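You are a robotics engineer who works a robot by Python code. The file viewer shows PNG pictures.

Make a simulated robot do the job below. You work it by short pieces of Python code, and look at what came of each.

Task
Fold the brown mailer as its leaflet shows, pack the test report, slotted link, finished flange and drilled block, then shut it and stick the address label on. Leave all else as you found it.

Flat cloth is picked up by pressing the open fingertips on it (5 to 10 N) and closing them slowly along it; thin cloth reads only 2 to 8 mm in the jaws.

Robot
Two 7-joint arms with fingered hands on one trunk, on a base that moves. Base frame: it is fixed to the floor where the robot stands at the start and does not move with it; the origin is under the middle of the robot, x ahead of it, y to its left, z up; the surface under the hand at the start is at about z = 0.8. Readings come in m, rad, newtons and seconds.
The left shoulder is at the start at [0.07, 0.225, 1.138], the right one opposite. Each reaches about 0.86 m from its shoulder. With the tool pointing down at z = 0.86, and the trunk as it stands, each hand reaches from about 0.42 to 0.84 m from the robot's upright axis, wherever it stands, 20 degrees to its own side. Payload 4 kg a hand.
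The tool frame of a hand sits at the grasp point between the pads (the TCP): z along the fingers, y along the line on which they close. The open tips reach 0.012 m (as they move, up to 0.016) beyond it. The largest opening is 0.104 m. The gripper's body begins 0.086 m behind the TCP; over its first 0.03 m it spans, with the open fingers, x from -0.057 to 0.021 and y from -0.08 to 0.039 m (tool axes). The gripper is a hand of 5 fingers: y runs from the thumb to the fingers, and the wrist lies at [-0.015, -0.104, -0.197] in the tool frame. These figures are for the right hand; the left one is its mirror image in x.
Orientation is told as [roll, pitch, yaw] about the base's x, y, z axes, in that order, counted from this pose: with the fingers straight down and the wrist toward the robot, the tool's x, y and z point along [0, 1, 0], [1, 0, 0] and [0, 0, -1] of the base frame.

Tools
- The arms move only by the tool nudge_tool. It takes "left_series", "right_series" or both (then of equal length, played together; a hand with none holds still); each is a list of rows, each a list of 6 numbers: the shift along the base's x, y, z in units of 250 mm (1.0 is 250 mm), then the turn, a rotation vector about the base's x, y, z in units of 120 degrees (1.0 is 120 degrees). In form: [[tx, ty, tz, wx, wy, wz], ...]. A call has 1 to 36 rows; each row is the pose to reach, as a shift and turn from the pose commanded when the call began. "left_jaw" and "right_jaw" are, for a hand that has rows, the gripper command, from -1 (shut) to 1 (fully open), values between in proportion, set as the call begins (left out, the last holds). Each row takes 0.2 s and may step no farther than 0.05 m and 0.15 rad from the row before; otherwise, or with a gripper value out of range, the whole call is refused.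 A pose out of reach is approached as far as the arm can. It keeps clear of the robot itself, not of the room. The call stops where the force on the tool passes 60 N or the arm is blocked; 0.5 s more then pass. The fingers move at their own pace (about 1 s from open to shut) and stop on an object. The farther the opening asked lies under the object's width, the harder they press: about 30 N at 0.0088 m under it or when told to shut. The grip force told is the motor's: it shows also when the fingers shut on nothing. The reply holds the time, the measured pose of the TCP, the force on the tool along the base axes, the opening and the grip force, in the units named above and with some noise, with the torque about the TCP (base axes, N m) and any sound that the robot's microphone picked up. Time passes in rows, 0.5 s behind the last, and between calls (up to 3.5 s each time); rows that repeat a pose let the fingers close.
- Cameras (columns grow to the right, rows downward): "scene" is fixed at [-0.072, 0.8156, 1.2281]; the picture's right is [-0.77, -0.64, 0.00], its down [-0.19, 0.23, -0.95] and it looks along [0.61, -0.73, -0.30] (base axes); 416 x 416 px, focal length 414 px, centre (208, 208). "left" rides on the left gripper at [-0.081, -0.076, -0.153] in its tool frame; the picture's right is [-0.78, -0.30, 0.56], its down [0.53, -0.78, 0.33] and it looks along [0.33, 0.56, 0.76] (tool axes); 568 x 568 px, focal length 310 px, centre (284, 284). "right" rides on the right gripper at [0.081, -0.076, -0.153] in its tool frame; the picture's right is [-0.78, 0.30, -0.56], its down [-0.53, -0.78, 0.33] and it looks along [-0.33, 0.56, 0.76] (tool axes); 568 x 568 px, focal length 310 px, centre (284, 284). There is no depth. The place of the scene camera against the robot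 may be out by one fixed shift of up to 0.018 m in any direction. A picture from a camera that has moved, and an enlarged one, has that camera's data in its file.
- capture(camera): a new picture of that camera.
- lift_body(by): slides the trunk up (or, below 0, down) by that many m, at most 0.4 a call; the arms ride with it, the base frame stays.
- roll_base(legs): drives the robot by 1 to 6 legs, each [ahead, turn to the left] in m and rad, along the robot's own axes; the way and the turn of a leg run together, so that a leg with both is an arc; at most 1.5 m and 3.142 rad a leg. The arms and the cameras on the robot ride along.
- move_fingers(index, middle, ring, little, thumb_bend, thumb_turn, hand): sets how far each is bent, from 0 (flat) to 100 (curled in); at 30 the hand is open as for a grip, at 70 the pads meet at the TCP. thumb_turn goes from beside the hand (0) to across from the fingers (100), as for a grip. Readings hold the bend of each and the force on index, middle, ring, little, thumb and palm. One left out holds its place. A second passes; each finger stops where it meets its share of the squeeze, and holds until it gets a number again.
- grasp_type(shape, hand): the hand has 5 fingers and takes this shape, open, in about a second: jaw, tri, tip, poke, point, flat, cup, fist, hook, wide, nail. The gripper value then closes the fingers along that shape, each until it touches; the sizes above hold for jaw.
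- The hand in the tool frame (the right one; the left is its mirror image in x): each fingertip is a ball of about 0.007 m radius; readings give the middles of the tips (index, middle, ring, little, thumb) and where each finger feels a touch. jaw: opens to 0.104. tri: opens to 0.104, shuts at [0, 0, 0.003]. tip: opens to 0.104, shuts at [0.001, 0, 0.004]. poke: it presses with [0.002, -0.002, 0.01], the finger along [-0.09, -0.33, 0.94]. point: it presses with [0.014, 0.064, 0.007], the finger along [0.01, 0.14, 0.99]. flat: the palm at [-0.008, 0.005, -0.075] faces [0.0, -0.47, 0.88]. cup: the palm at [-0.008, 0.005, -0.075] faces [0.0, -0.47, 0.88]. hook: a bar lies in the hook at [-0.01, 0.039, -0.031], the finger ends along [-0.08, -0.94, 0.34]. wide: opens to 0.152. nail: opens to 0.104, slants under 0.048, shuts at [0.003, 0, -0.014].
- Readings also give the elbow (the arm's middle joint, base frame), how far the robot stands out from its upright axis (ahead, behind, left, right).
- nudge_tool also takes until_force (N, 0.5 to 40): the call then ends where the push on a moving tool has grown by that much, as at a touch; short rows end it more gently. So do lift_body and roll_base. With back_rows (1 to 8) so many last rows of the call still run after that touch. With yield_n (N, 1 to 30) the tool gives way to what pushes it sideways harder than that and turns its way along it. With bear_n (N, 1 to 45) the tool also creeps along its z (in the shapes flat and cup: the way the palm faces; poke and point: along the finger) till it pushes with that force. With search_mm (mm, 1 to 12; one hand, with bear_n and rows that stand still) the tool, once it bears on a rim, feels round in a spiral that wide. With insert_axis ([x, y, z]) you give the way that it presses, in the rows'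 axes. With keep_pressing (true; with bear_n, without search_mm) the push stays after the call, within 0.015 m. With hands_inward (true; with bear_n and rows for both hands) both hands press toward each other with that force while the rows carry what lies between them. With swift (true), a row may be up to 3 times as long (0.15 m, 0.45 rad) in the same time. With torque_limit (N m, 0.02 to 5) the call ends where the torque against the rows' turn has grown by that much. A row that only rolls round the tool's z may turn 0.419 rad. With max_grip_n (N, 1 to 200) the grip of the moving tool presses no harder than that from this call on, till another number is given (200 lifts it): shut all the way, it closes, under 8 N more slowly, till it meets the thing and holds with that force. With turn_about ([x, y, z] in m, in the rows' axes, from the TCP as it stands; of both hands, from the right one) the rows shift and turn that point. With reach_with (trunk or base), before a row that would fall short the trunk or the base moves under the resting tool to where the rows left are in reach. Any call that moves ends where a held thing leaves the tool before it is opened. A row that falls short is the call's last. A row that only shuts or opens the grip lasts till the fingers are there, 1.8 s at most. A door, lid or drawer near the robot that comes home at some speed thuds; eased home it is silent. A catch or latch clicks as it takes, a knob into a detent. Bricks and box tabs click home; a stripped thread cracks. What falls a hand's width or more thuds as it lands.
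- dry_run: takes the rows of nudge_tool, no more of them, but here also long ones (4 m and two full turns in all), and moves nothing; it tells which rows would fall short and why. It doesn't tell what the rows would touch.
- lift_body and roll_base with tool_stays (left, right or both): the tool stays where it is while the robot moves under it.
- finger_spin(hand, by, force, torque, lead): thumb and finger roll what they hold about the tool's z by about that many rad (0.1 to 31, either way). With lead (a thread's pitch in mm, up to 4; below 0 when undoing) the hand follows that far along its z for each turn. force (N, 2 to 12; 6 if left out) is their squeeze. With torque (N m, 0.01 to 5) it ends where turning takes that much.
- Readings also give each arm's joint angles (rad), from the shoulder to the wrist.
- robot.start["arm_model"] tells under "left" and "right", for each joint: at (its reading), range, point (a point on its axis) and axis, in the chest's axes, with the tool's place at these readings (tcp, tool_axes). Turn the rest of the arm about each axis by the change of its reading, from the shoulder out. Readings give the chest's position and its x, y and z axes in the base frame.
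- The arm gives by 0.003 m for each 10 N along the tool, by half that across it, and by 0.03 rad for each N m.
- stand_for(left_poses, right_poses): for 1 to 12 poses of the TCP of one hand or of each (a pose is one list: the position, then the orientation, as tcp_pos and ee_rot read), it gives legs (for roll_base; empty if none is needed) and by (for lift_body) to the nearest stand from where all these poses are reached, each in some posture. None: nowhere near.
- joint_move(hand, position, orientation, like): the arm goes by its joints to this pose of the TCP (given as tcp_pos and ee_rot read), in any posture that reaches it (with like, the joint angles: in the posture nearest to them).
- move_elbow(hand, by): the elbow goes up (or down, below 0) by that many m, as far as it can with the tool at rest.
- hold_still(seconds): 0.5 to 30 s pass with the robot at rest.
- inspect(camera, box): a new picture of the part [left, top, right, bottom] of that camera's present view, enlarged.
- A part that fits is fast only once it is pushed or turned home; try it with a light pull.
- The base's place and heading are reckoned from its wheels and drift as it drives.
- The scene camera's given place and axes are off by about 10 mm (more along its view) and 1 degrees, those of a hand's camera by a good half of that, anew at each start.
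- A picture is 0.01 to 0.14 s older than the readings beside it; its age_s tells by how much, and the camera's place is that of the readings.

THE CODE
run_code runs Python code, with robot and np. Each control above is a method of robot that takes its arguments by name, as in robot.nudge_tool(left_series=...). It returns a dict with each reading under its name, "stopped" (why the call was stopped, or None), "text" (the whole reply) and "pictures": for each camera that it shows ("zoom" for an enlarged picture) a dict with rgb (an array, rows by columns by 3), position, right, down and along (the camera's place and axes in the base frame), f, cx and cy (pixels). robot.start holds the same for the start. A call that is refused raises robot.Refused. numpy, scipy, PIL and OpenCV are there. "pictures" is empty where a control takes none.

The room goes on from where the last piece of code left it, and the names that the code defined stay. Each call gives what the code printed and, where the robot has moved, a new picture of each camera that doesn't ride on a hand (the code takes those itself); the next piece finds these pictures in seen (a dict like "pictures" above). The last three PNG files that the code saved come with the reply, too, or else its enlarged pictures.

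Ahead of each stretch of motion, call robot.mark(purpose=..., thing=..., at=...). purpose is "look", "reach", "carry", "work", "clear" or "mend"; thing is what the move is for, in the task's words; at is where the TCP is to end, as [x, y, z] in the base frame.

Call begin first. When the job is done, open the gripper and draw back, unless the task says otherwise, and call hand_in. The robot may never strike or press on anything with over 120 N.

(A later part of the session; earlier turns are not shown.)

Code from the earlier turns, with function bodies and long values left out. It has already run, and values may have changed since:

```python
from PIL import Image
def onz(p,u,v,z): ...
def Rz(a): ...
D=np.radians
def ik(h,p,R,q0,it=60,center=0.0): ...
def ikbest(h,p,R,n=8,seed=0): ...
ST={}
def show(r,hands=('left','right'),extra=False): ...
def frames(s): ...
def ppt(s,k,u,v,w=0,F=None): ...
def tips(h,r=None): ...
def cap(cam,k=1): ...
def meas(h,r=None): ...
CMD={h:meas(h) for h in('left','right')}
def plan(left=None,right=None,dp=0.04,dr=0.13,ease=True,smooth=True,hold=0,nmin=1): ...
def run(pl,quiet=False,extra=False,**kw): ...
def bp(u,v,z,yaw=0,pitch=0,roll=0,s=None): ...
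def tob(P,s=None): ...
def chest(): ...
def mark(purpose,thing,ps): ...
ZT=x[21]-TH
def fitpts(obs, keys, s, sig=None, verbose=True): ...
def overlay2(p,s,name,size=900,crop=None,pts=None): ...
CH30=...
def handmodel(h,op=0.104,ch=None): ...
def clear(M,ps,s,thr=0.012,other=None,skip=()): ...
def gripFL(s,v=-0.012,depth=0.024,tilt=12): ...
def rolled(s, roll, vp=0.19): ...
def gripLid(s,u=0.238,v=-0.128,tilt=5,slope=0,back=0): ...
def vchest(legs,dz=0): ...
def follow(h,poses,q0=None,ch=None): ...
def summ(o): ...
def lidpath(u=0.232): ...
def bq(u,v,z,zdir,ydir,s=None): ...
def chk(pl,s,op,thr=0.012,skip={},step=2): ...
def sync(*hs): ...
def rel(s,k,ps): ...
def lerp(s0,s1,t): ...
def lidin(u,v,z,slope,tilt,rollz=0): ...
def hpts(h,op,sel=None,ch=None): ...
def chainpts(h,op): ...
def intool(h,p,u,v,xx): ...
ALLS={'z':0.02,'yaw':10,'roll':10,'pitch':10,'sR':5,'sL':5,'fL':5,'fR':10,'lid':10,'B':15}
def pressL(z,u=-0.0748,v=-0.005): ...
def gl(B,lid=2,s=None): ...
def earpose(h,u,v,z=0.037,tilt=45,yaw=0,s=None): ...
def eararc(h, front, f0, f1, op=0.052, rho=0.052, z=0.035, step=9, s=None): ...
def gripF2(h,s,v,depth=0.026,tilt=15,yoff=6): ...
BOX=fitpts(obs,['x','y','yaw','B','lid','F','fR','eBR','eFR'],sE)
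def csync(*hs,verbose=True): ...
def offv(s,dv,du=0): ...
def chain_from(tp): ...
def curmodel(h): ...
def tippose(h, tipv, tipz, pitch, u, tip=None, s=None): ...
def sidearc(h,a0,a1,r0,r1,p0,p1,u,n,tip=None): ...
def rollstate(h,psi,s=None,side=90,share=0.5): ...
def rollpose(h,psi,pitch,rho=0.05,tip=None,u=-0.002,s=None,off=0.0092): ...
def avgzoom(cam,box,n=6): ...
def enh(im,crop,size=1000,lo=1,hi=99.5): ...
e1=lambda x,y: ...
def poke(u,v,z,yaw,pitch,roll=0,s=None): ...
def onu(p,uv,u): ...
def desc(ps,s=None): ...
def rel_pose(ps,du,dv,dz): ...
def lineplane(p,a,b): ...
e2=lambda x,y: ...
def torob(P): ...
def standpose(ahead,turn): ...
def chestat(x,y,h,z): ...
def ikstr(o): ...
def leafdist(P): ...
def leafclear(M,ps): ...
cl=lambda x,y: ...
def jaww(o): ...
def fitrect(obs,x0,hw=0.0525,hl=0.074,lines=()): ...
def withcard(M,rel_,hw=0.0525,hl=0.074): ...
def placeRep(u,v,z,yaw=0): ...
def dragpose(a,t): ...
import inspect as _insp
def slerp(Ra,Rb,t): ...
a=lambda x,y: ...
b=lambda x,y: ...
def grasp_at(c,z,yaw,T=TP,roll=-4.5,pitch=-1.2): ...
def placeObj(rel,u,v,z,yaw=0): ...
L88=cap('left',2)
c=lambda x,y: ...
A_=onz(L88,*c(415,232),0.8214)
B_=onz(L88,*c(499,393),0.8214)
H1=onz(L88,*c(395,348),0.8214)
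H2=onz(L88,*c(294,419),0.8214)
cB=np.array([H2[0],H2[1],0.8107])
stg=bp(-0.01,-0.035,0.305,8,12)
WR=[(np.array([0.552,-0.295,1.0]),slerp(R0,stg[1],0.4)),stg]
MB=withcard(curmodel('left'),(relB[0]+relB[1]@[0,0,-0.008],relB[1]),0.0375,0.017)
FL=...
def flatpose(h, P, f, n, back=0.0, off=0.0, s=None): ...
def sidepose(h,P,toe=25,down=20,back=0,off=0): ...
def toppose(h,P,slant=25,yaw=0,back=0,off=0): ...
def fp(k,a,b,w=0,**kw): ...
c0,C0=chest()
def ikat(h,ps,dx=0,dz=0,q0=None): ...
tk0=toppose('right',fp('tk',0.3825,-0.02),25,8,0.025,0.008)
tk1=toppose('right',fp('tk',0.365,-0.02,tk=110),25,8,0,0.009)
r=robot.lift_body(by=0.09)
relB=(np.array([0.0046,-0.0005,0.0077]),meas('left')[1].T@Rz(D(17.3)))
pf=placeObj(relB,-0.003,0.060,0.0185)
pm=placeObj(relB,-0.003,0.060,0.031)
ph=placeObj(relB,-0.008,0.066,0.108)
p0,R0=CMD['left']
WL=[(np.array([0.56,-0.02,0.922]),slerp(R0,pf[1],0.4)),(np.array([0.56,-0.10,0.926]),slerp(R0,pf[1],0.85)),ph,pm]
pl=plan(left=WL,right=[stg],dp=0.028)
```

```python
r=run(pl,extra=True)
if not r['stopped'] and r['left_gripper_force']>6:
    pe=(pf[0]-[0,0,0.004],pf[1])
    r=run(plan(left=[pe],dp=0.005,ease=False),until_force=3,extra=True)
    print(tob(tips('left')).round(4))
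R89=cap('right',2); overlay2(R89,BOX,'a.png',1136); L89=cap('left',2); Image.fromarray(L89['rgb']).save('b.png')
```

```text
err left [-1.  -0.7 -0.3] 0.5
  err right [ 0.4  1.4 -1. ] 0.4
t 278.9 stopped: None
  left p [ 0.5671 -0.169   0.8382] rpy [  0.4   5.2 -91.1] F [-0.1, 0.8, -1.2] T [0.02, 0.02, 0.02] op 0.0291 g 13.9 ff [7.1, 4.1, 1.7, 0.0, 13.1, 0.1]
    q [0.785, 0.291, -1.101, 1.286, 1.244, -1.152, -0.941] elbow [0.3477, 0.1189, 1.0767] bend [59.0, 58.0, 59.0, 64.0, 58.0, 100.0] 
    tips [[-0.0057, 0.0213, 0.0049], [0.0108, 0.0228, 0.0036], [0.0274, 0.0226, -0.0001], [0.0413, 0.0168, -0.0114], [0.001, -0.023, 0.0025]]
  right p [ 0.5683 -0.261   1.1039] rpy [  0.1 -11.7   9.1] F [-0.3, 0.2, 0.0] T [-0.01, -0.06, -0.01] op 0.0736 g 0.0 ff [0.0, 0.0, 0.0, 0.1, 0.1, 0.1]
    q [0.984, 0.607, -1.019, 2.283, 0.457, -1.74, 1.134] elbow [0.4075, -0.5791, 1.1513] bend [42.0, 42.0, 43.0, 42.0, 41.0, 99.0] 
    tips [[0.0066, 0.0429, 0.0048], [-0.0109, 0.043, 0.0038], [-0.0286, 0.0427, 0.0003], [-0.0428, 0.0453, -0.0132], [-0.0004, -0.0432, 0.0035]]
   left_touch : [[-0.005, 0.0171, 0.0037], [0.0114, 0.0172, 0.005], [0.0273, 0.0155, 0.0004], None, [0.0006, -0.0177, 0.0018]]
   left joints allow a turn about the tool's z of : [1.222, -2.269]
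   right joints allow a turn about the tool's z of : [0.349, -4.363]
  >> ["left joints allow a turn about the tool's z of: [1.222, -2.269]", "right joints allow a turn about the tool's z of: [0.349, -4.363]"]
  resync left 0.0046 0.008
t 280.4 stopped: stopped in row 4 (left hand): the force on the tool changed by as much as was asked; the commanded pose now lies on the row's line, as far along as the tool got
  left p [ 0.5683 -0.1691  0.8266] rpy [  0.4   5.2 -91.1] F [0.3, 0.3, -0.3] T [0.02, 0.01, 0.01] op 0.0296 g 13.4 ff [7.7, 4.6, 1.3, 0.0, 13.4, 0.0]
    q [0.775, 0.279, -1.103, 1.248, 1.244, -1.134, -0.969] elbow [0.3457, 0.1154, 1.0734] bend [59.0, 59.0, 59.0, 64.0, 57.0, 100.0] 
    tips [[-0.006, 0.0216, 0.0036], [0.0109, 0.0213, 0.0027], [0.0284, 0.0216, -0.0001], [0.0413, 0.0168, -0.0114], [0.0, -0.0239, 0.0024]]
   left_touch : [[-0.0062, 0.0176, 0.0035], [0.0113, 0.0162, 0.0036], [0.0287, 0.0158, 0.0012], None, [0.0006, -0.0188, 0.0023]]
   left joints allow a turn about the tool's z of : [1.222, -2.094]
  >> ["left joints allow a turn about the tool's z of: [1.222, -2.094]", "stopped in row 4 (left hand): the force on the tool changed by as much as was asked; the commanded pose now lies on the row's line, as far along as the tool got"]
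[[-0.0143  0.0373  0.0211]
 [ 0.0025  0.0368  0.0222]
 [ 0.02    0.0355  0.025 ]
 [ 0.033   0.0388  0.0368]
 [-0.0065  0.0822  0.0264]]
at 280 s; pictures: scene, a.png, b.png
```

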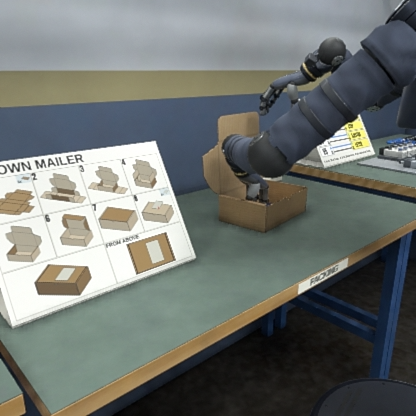

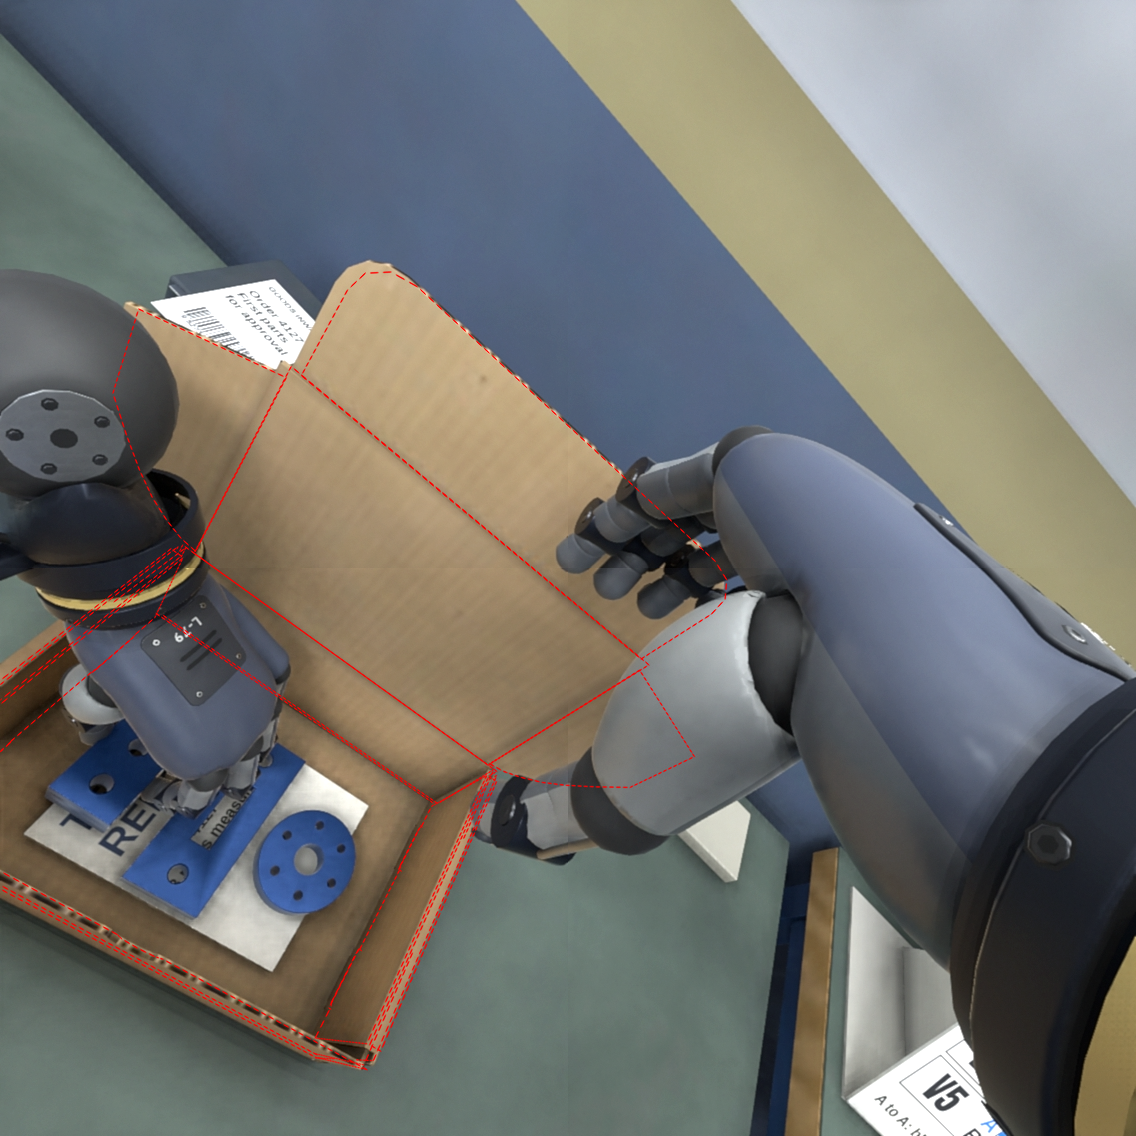

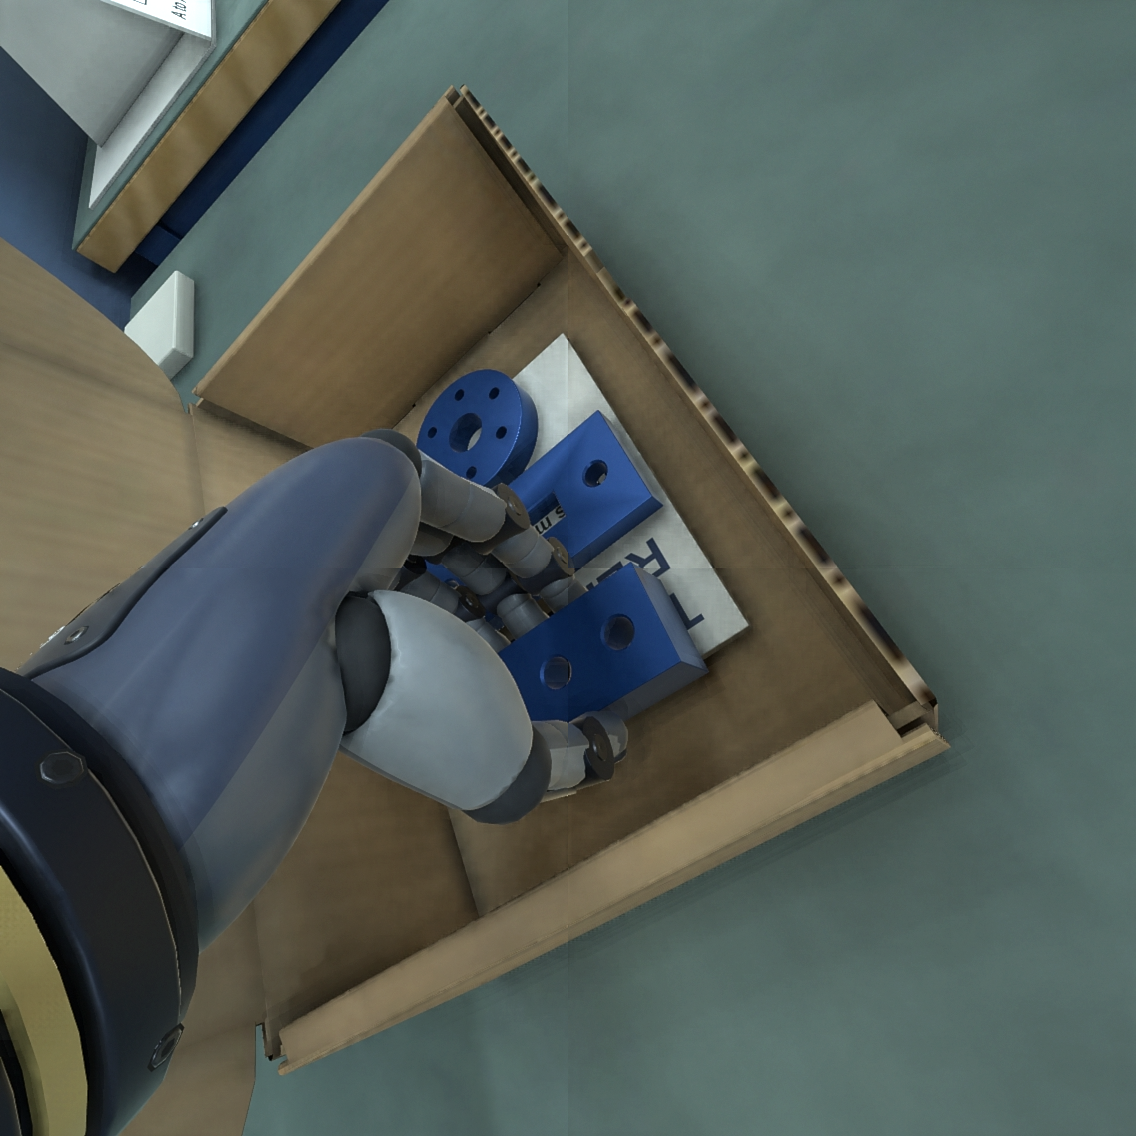

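```python
mark('reach','mailer tuck flap',CMD['right'])
r=robot.grasp_type(shape='flat',hand='right'); show(r,('right',),True)
print(tob(tips('right')).round(4))
R90=cap('right',2); Image.fromarray(R90['rgb']).save('a.png'); z_=avgzoom('scene',[240,20,360,140],2); Image.fromarray(np.array(z_['rgb']).astype(np.uint8)).save('b.png')
```

```text
t 281.3 stopped: None
  right p [ 0.5684 -0.2612  1.1038] rpy [  0.1 -11.7   8.9] F [-0.4, 0.1, -0.6] T [0.01, -0.01, 0.02] op 0.0 g 0.1 ff [0.1, 0.0, 0.0, 0.0, 0.0, 0.0]
    q [0.984, 0.607, -1.019, 2.283, 0.459, -1.74, 1.134] elbow [0.4075, -0.5791, 1.1513] bend [1.0, 5.0, 6.0, 7.0, 33.0, 15.0] 
    tips [[0.0114, 0.0956, -0.0237], [-0.012, 0.0997, -0.0131], [-0.0326, 0.092, -0.0183], [-0.0538, 0.0713, -0.0316], [0.0469, 0.0528, -0.0454]]
   left_touch : [[-0.0063, 0.0165, 0.004], [0.012, 0.016, 0.004], [0.028, 0.0161, 0.0013], None, [0.0003, -0.0192, 0.002]]
[[ 0.0771 -0.0107  0.3465]
 [ 0.0863 -0.0331  0.3369]
 [ 0.0805 -0.0546  0.3404]
 [ 0.0606 -0.0787  0.3492]
 [ 0.0264  0.0183  0.3591]]
at 281 s; pictures: scene, a.png, b.png
```

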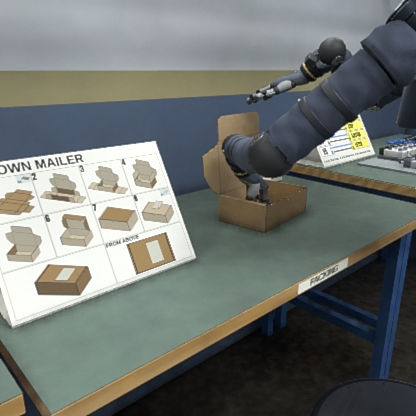

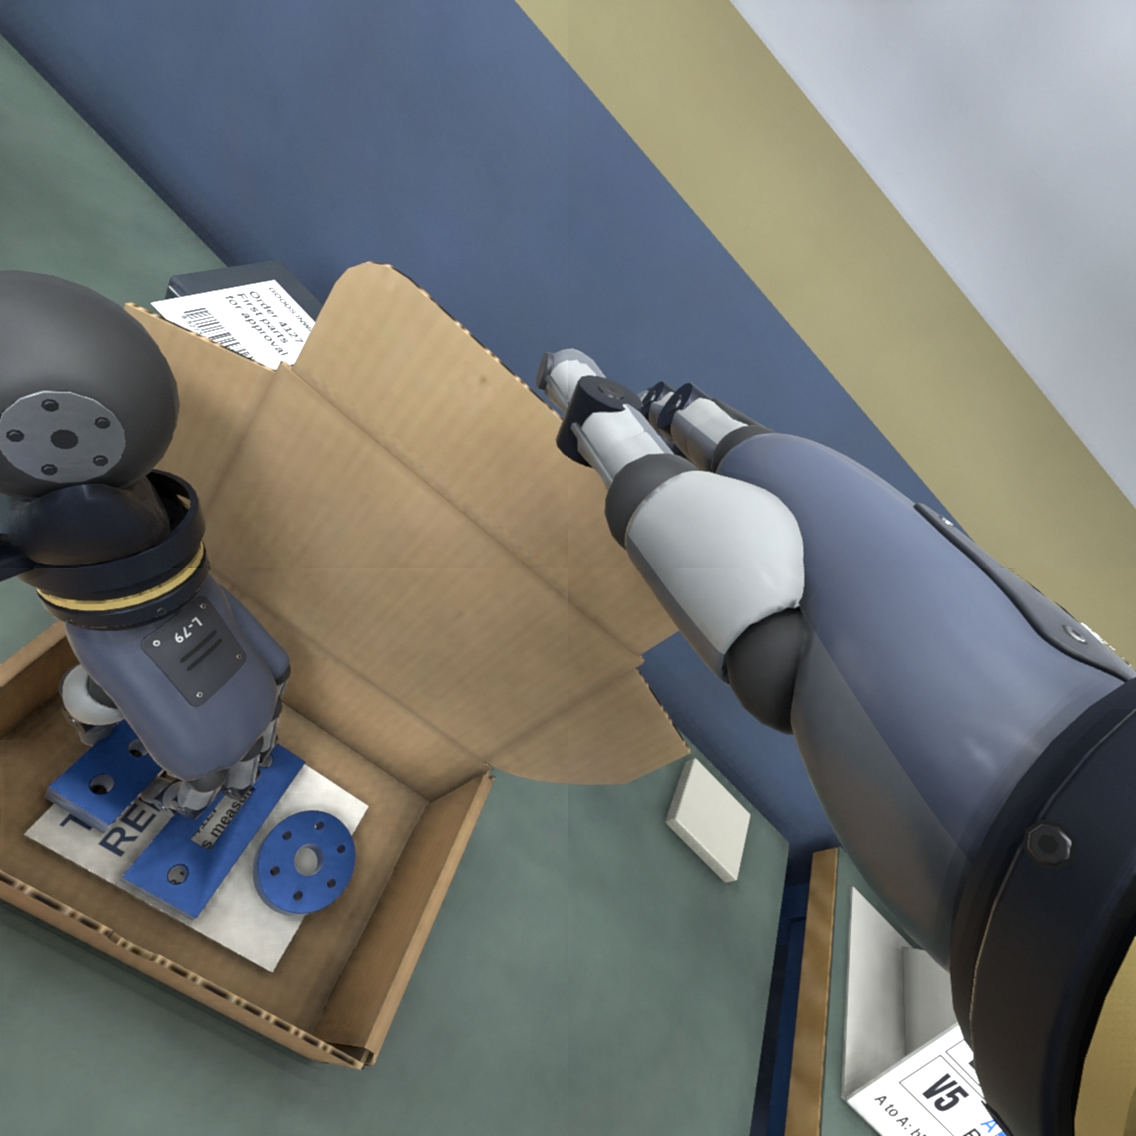

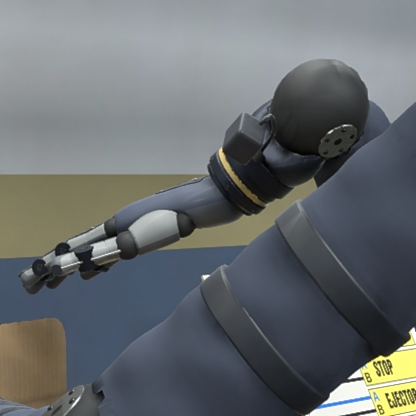

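```python
csync('left')
p0,R0=CMD['left']
up=(p0+[-0.006,0.004,0.085],R0)
mark('clear','drilled block',up)
pr=plan(left=[(p0+[0,0,0.05],R0),up],dp=0.03)['left']
r=run({'left':[CMD['left']]*3+pr},left_jaw=jaww(0.046),extra=True); show(r,('right',),True)
R91=cap('right',3); L91=cap('left',2); Image.fromarray(L91['rgb']).save('b.png'); S91=cap('scene',3); enh(S91['rgb'],(560,60,1100,720),800).save('a.png')
```

```text
cmd-meas left [-0.1  1.  -1.1] [-0.2 -0.4  0.2]
  err left [-0.6  0.3  0.3] 0.3
t 283.7 stopped: None
  left p [ 0.5617 -0.1638  0.9109] rpy [  0.6   5.3 -90.9] F [-0.6, -0.3, -0.5] T [0.01, -0.01, -0.01] op 0.0458 g 0.1 ff [0.0, 0.0, 0.1, 0.0, 0.0, 0.0]
    q [0.848, 0.354, -1.059, 1.482, 1.262, -1.276, -0.796] elbow [0.3569, 0.1412, 1.0928] bend [53.0, 52.0, 52.0, 53.0, 52.0, 100.0] 
    tips [[-0.0056, 0.0306, 0.0038], [0.0106, 0.0302, 0.0047], [0.0286, 0.0302, 0.0002], [0.042, 0.0321, -0.0123], [0.0015, -0.0317, 0.0025]]
   left joints allow a turn about the tool's z of : [1.571, -2.443]
  >> ["left joints allow a turn about the tool's z of: [1.571, -2.443]"]
t 283.7 stopped: None
  right p [ 0.5679 -0.2611  1.104 ] rpy [  0.1 -11.7   9.1] F [-0.9, -0.3, 0.1] T [-0.04, 0.03, -0.01] op 0.0962 g 0.1 ff [0.1, 0.1, 0.0, 0.0, 0.0, 0.0]
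    q [0.984, 0.607, -1.019, 2.283, 0.459, -1.738, 1.134] elbow [0.4075, -0.5791, 1.1513] bend [0.0, 0.0, 1.0, 1.0, 32.0, 0.0] 
    tips [[0.0117, 0.0963, -0.0252], [-0.0114, 0.1062, -0.0203], [-0.0335, 0.098, -0.0241], [-0.0544, 0.0748, -0.036], [0.0402, 0.0567, -0.0463]]
   left joints allow a turn about the tool's z of : [1.571, -2.443]
at 284 s; pictures: scene, b.png, a.png
```

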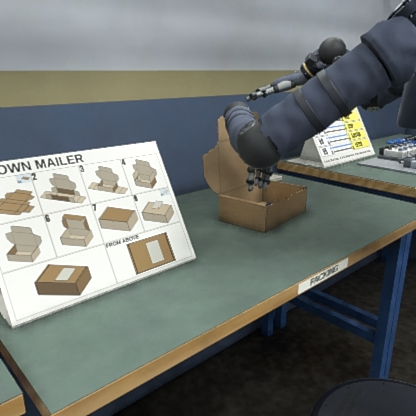

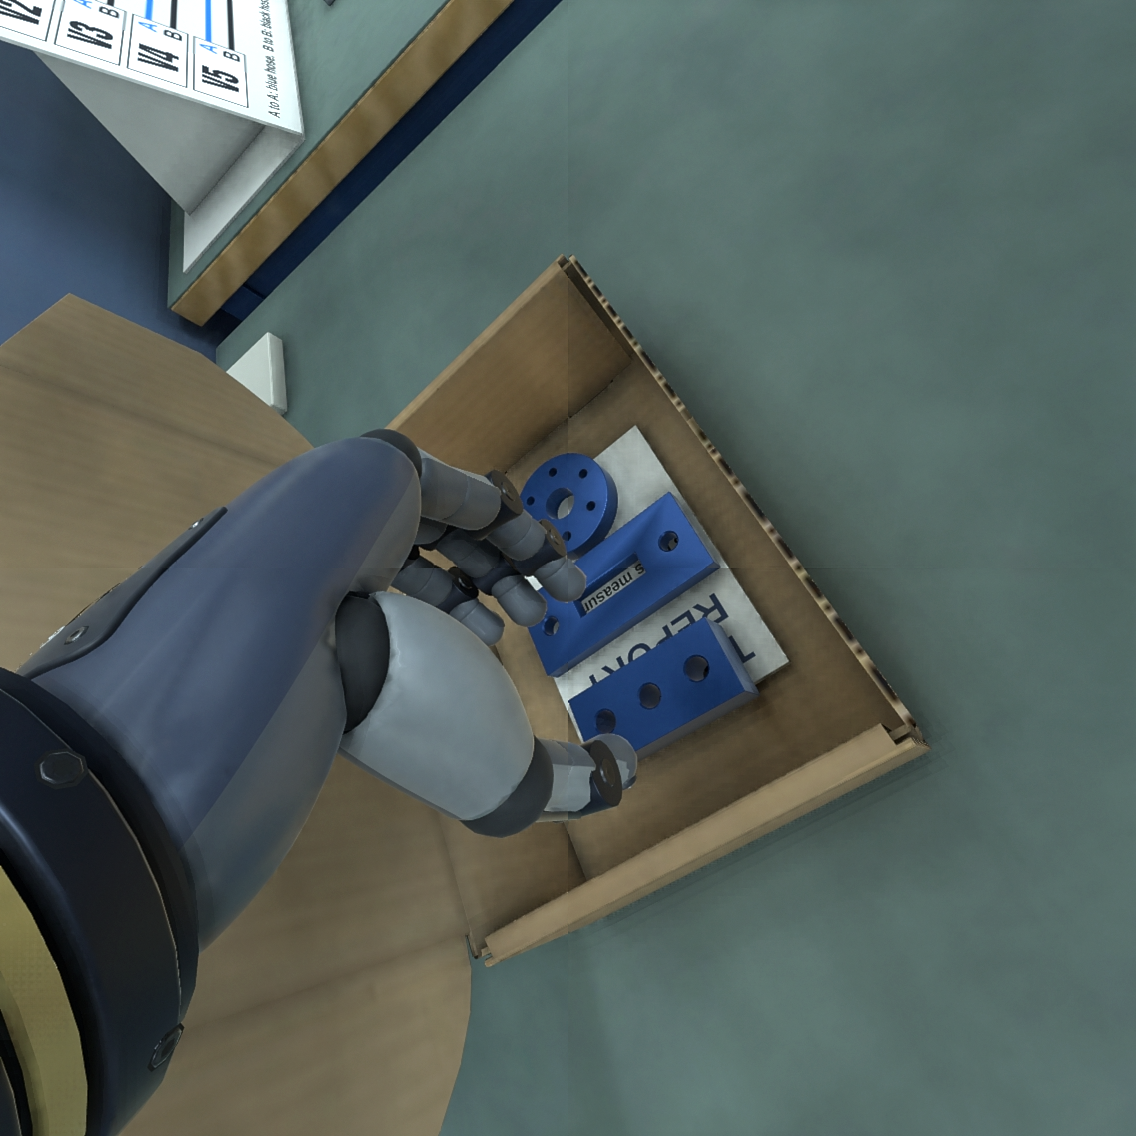

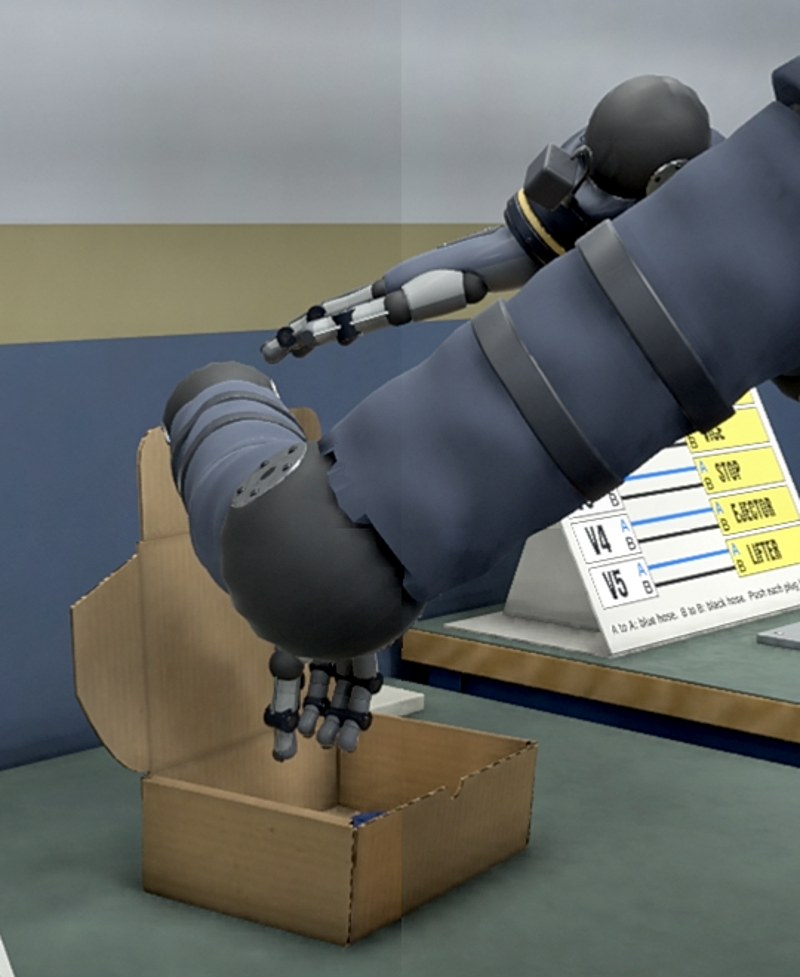

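```python
FT=np.array([[0.0117,0.0963,-0.0252],[-0.0114,0.1062,-0.0203],[-0.0335,0.098,-0.0241],[-0.0544,0.0748,-0.036],[0.0402,0.0567,-0.0463]])
CHF=CH30.copy()
for f in range(5):
    r0=CH30[f,0] if f<4 else np.array([0.022,-0.028,-0.098]); CHF[f]=[r0,r0+(FT[f]-r0)*0.54,r0+(FT[f]-r0)*0.81,FT[f]]
MF={h:handmodel(h,ch=CHF) for h in ('left','right')}
dF=np.array([0,0.885,0.465]); dF/=np.linalg.norm(dF)
FL={'right':dict(T=FT[1].copy(),d=dF),'left':dict(T=FT[1]*[-1,1,1],d=dF)}
def pnorm(k,**kw):
    s=dict(BOX); s.update(kw); return Rz(D(-BOX['yaw']))@frames(s)[k][0][:,2]   # inner-side normal in box frame
def tuckpose(phi,v=-0.025,sl=15,yaw=6,deep=0.0):
    pe=toppose('right',fp('tk',0.3825,v,-0.0012,tk=phi),sl,yaw,0.025,0.0035)
    pt=toppose('right',fp('tk',0.3825-0.0255,v+0.0025,-0.0085,tk=phi),sl,yaw,0,0)
    p=pe if phi<70 else pt
    return (p[0]-[0,0,deep],p[1]),pe,pt
for phi in (60,65,70,75,80): _,pe,pt=tuckpose(phi); print(phi,(pe[0]-pt[0]).round(4))
t0=tuckpose(0)[0]; tpre=(t0[0]+[0.006,0,0.012],t0[1])
LA=0.1568
def flappose(h,th,lid=0,a=0.113,down=5,toe=15,deep=0.0,mode=None):
    kk,sg=('fR',-1) if h=='right' else ('fL',1); kw={kk:th,'lid':lid}
    if (mode or ('e' if th<66 else 't'))=='e': p=sidepose(h,fp(kk,LA+a+0.025*np.tan(D(down)),sg*0.1807,-0.0012,**kw),toe,down,0.025,0.0035)
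    else: p=sidepose(h,fp(kk,LA+a,sg*(0.1807-0.0255),-0.0085,**kw),toe,down,0,0)
    return p[0]-Rz(D(BOX['yaw']))@[0,sg*deep,0],p[1]
for th in (55,60,65,70,75): print(th,(flappose('left',th,mode='e')[0]-flappose('left',th,mode='t')[0]).round(4))
l0=flappose('left',0); lpre=(l0[0]+[0.0,0.018,0],l0[1])
p0,R0=CMD['left']
WL=[(np.array([0.535,-0.11,0.955]),slerp(R0,lpre[1],0.25)),(lpre[0]+[-0.045,0.02,-0.005],slerp(R0,lpre[1],0.8)),lpre]
pl=plan(left=WL,right=[(tpre[0]+[0,0,0.012],tpre[1]),tpre],dp=0.035)
print(desc(lpre),lpre[0]); chk(pl,BOX,MF,0.02,step=1); print([float(leafclear(MF['left'],p_)[1]) for p_ in pl['left']][::2])
print(clear(MF['left'],CMD['left'],BOX,0.03,other=(MF['right'],CMD['right'])))
```

```text
60 [-0.0003  0.0001  0.0053]
65 [-0.0009  0.0001  0.003 ]
70 [-0.0013  0.0001  0.0008]
75 [-0.0016  0.0001 -0.0015]
80 [-0.0016  0.0001 -0.0038]
55 [-0.      0.0056  0.0019]
60 [-0.0006  0.0033  0.002 ]
65 [-0.001  0.001  0.002]
70 [-0.0012 -0.0013  0.002 ]
75 [-0.0012 -0.0036  0.002 ]
p [0.022 0.152 0.211] z [ 0.22 -0.98 -0.02] y [ 0.97  0.22 -0.09] [ 0.596  -0.0743  1.0113]
   left 10 fL:ringtip 17
   left 11 fL:ringtip 13
   left 12 fL:ringtip 9
   left 13 fL:ringtip 7
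   left 14 fL:ringtip 10
   left 15 fL:midtip 9
   left 16 fL:midtip 8
   left 17 fL:mid2 12
   left 18 fL:ring2 14
   left 19 fL:ring2 14
left 20 rows ('margin 0.69 err 0.0000 step 0.11', array([ 0.86,  0.4 , -1.07,  1.5 ,  1.33, -1.23, -0.77]), array([ 0.02,  0.29, -0.13,  1.75,  1.52, -0.63,  0.42]))
   right 15 tk:idx2 20
   right 16 tk:idx2 16
   right 17 tk:idx2 13
   right 18 tk:idx2 10
   right 19 tk:idx2 9
right 20 rows ('margin 0.23 err 0.0000 step 0.11', array([ 1.11,  0.66, -1.15,  2.28,  0.52, -1.67,  1.23]), array([ 1.32,  0.65, -1.49,  2.11,  0.51, -1.46,  1.42]))
[0.174, 0.137, 0.113, 0.1, 0.1, 0.099, 0.095, 0.095, 0.098, 0.107]
at 284 s; pictures: none, as the robot has not moved
```

```python
WL=[(np.array([0.525,-0.10,0.955]),slerp(R0,lpre[1],0.25)),(lpre[0]+[-0.06,0.025,-0.008],slerp(R0,lpre[1],0.8)),(lpre[0]+[-0.025,0.012,0],lpre[1]),lpre]
pl=plan(left=WL,right=[(tpre[0]+[0,0,0.012],tpre[1]),tpre],dp=0.04,dr=0.14)
chk(pl,BOX,MF,0.015,step=1)
mark('reach','mailer lid flaps',lpre)
r=robot.grasp_type(shape='flat',hand='left')
r=run(pl,extra=True)
R92=cap('right',2); L92=cap('left',2); overlay2(R92,BOX,'a.png',1136); overlay2(L92,BOX,'b.png',1136)
```

```text
left 19 fL:ring2 14
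left 20 rows ('margin 0.67 err 0.0000 step 0.13', array([ 0.86,  0.41, -1.07,  1.51,  1.33, -1.23, -0.77]), array([ 0.02,  0.29, -0.13,  1.75,  1.52, -0.63,  0.42]))
   right 17 tk:idx2 13
   right 18 tk:idx2 10
   right 19 tk:idx2 9
right 20 rows ('margin 0.23 err 0.0000 step 0.11', array([ 1.11,  0.66, -1.15,  2.28,  0.52, -1.67,  1.23]), array([ 1.32,  0.65, -1.49,  2.11,  0.51, -1.46,  1.42]))
  err left [-0.2  0.1  0.5] 0.9
  err right [ 0.6  0.5 -1.4] 0.3
t 289.1 stopped: None
  left p [ 0.5958 -0.0742  1.0118] rpy [-89.8   4.8  13.8] F [-0.4, 0.9, 0.1] T [-0.02, -0.04, 0.06] op 0.0 g 0.1 ff [0.1, 0.1, 0.0, 0.0, 0.1, 0.0]
    q [0.155, 0.653, -0.539, 1.751, 2.105, -0.23, 0.157] elbow [0.1671, 0.2216, 1.0309] bend [0.0, 0.0, 0.0, 2.0, 70.0, 0.0] 
    tips [[-0.011, 0.0966, -0.0241], [0.0109, 0.1064, -0.0188], [0.0328, 0.0977, -0.0238], [0.0535, 0.0723, -0.033], [-0.0406, 0.0561, -0.0466]]
  right p [ 0.6124 -0.2474  1.0681] rpy [ -0.1 -12.5   7. ] F [-0.1, -0.2, -0.5] T [0.03, 0.03, 0.0] op 0.0962 g 0.1 ff [0.1, 0.0, 0.0, 0.0, 0.0, 0.0]
    q [0.949, 0.553, -1.068, 2.107, 0.347, -1.614, 1.121] elbow [0.4059, -0.5646, 1.1348] bend [0.0, 0.0, 1.0, 1.0, 32.0, 0.0] 
    tips [[0.0117, 0.0963, -0.0252], [-0.0114, 0.1062, -0.0203], [-0.0335, 0.098, -0.0241], [-0.0544, 0.0748, -0.036], [0.0402, 0.0567, -0.0463]]
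   left joints allow a turn about the tool's z of : [2.793, -3.316]
   right joints allow a turn about the tool's z of : [0.524, -4.189]
  >> ["left joints allow a turn about the tool's z of: [2.793, -3.316]", "right joints allow a turn about the tool's z of: [0.524, -4.189]"]
at 289 s; pictures: scene, a.png, b.png
```

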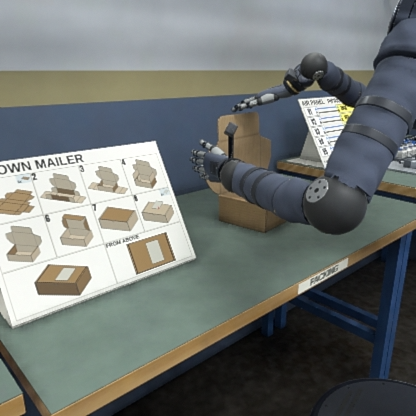

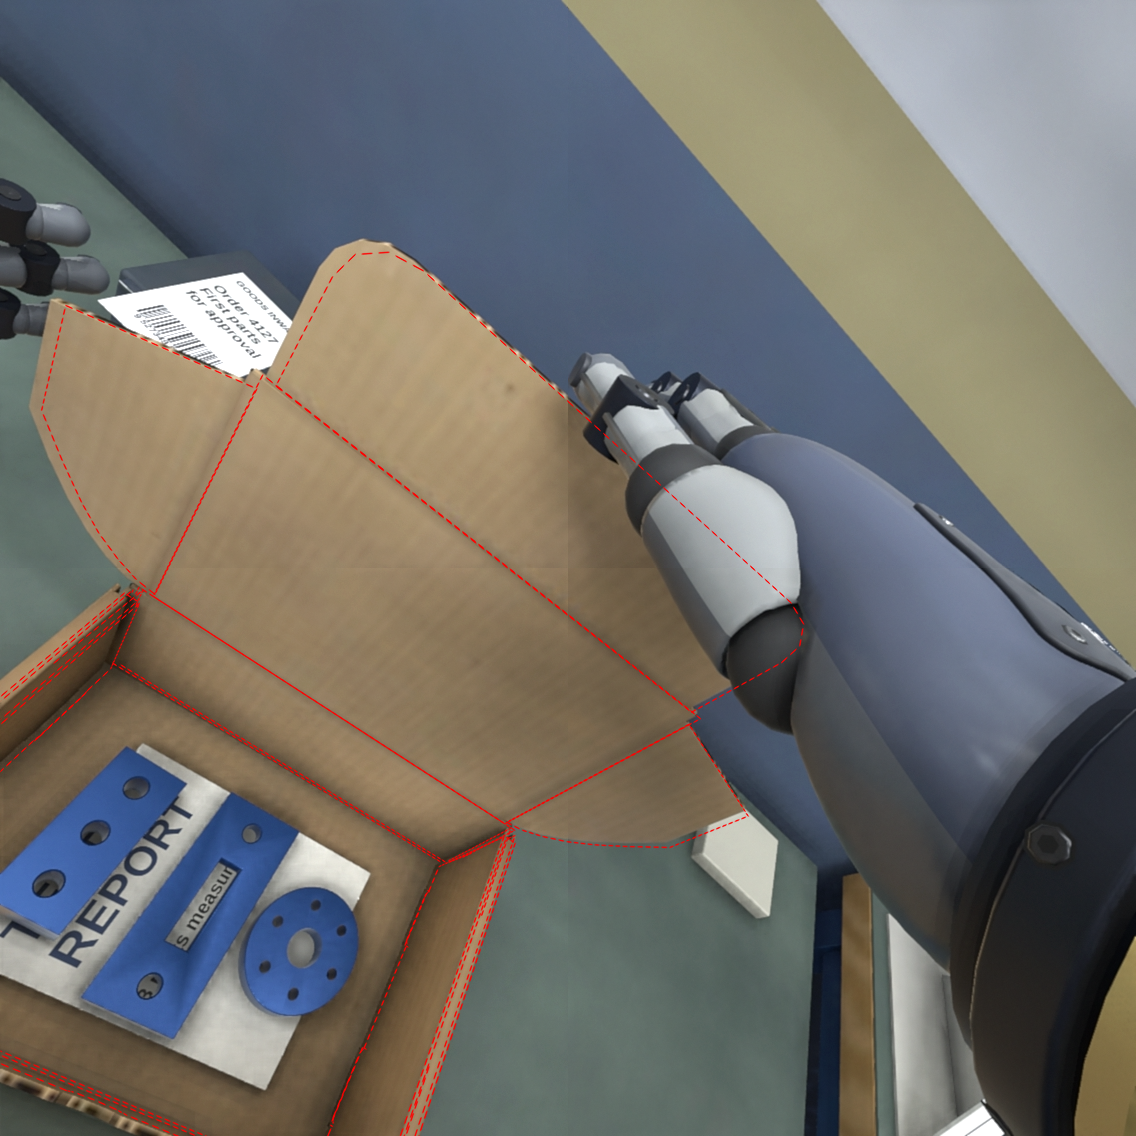

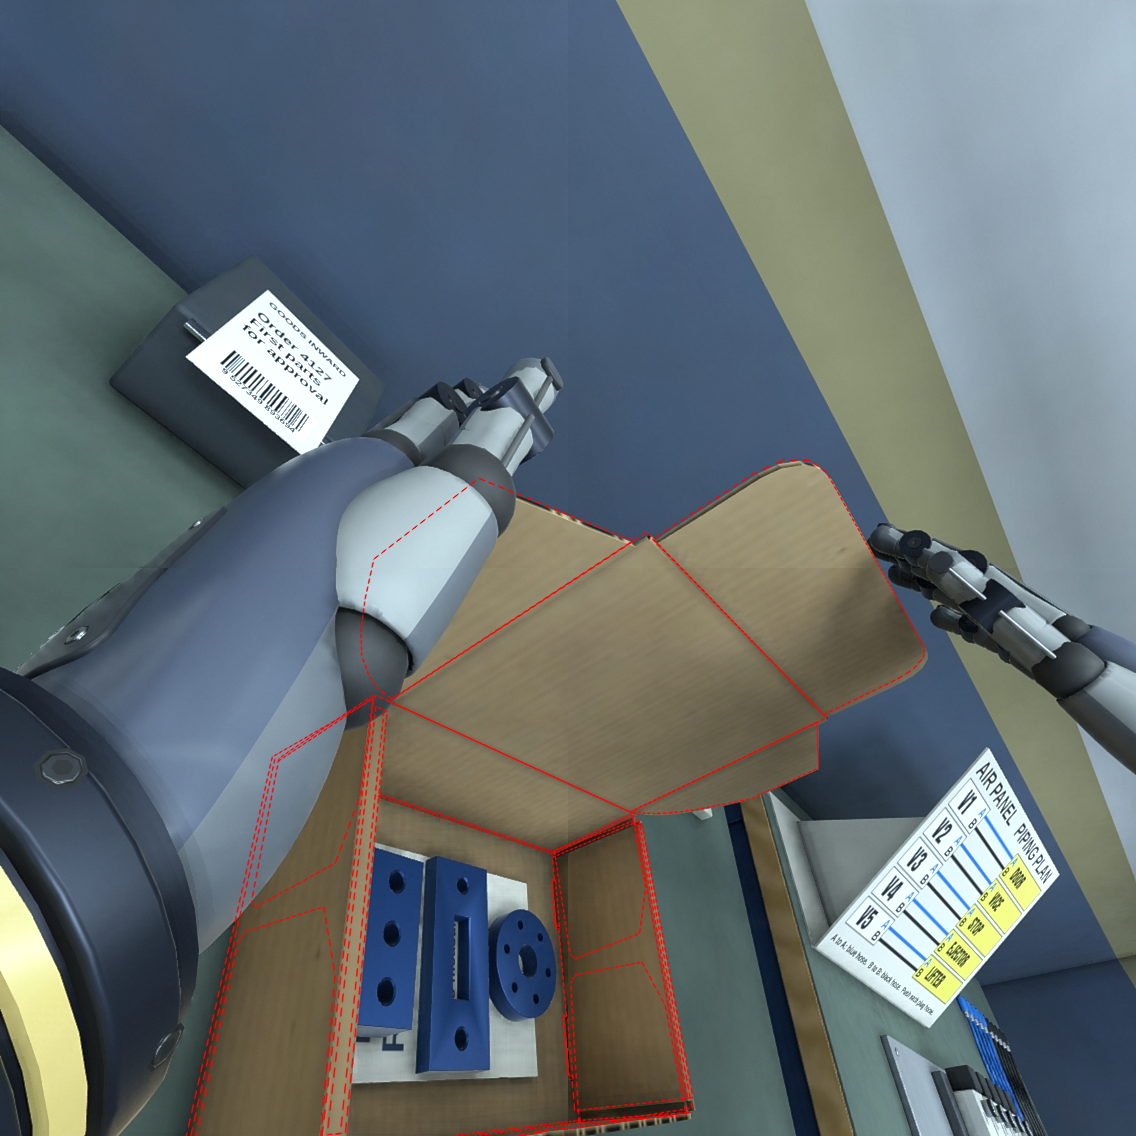

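```python
W=[tuckpose(ph_,deep=d_)[0] for ph_,d_ in ((4,-0.001),(12,0.0005),(22,0.001),(34,0.001),(45,0.001))]
mark('work','mailer tuck flap',tuckpose(100)[0])
pl=plan(right=W,dp=0.011)
r=run(pl,extra=True)
L93=cap('left',2); s=dict(BOX); s['tk']=45; overlay2(L93,s,'b.png',1136)
```

```text
err right [ 1.1  2.  10.6] 2.7
t 291.2 stopped: None
  right p [ 0.5548 -0.2471  1.0509] rpy [  0.2 -15.4   6.5] F [-0.6, 0.0, 15.0] T [-0.04, -1.18, -0.28] op 0.0001 g 0.1 ff [6.7, 2.9, 4.5, 5.2, 0.1, 0.0]
    q [0.855, 0.583, -1.154, 2.286, 0.183, -1.695, 1.229] elbow [0.3906, -0.5733, 1.1145] bend [0.0, 0.0, 0.0, 0.0, 32.0, 0.0] 
    tips [[0.0116, 0.0991, -0.0288], [-0.01, 0.1066, -0.0213], [-0.0328, 0.1003, -0.026], [-0.0549, 0.0759, -0.0353], [0.0402, 0.0567, -0.0463]]
   right_touch : [[0.0122, 0.0879, -0.0322], [-0.0095, 0.0858, -0.0326], [-0.0324, 0.085, -0.0322], [-0.0546, 0.0799, -0.0338], None]
   right joints allow a turn about the tool's z of : [0.349, -4.538]
  >> ["right joints allow a turn about the tool's z of: [0.349, -4.538]"]
at 291 s; pictures: scene, b.png
```

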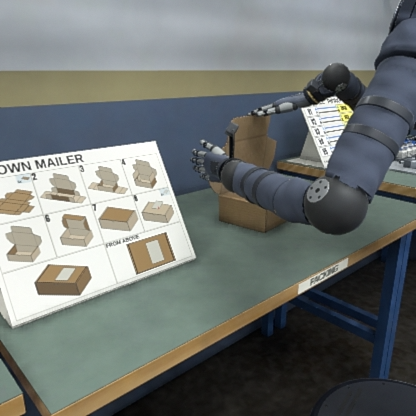

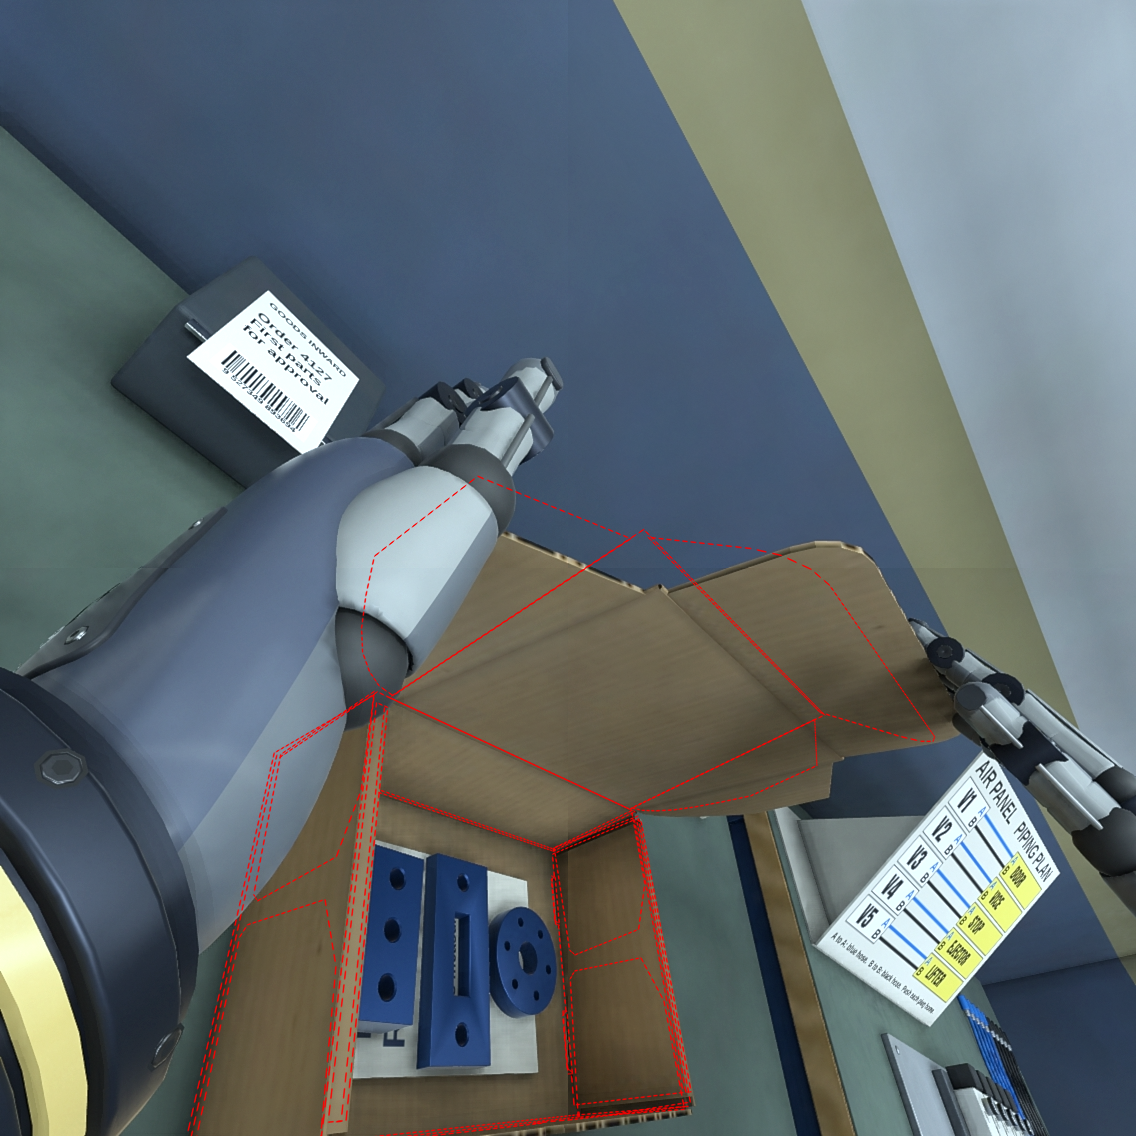

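```python
R93=cap('right',2)
obs=[(L93,('lid',0.3115,0.1127,0.0015),(661,587)),(L93,('lid',0.3115,-0.1127,0.0015),(842,757)),(L93,('fR',0.2807,-0.1807),(833,762)),(L93,('fR',0.2254,-0.1809),(830,797)),(L93,('tk',0.3825,0.0853),(858,548)),(L93,('tk',0.3604,0.1072),(778,549)),(L93,('B',0.1568,-0.1204),(640,817))]
s=fitpts(obs,['lid','tk','B'],dict(BOX,lid=10,tk=10),sig=ALLS)
overlay2(L93,s,'b.png',1136); overlay2(R93,s,'a.png',1136)
p0,R0=meas('right'); print(tob(np.array([t for t in ST['right_touch'] if t is not None])@R0.T+p0).round(4))
print(tob(ppt(s,'tk',0.3825,-0.025)),tob(ppt(s,'tk',0.3112,-0.025)),tob(ppt(s,'lid',0.1568,-0.025)))
```

```text
{'lid': 5.7, 'tk': 4.9, 'B': 88.9} res mm [ 2.7  0.3 24.  56.6  3.4  4.2  3. ]
[[ 0.0521 -0.0005  0.3054]
 [ 0.052  -0.0223  0.3051]
 [ 0.0534 -0.0451  0.3045]
 [ 0.0501 -0.0677  0.3046]]
[ 0.0563 -0.025   0.3033] [ 0.0681 -0.025   0.233 ] [ 0.0804 -0.025   0.0791]
at 291 s; pictures: b.png, a.png
```

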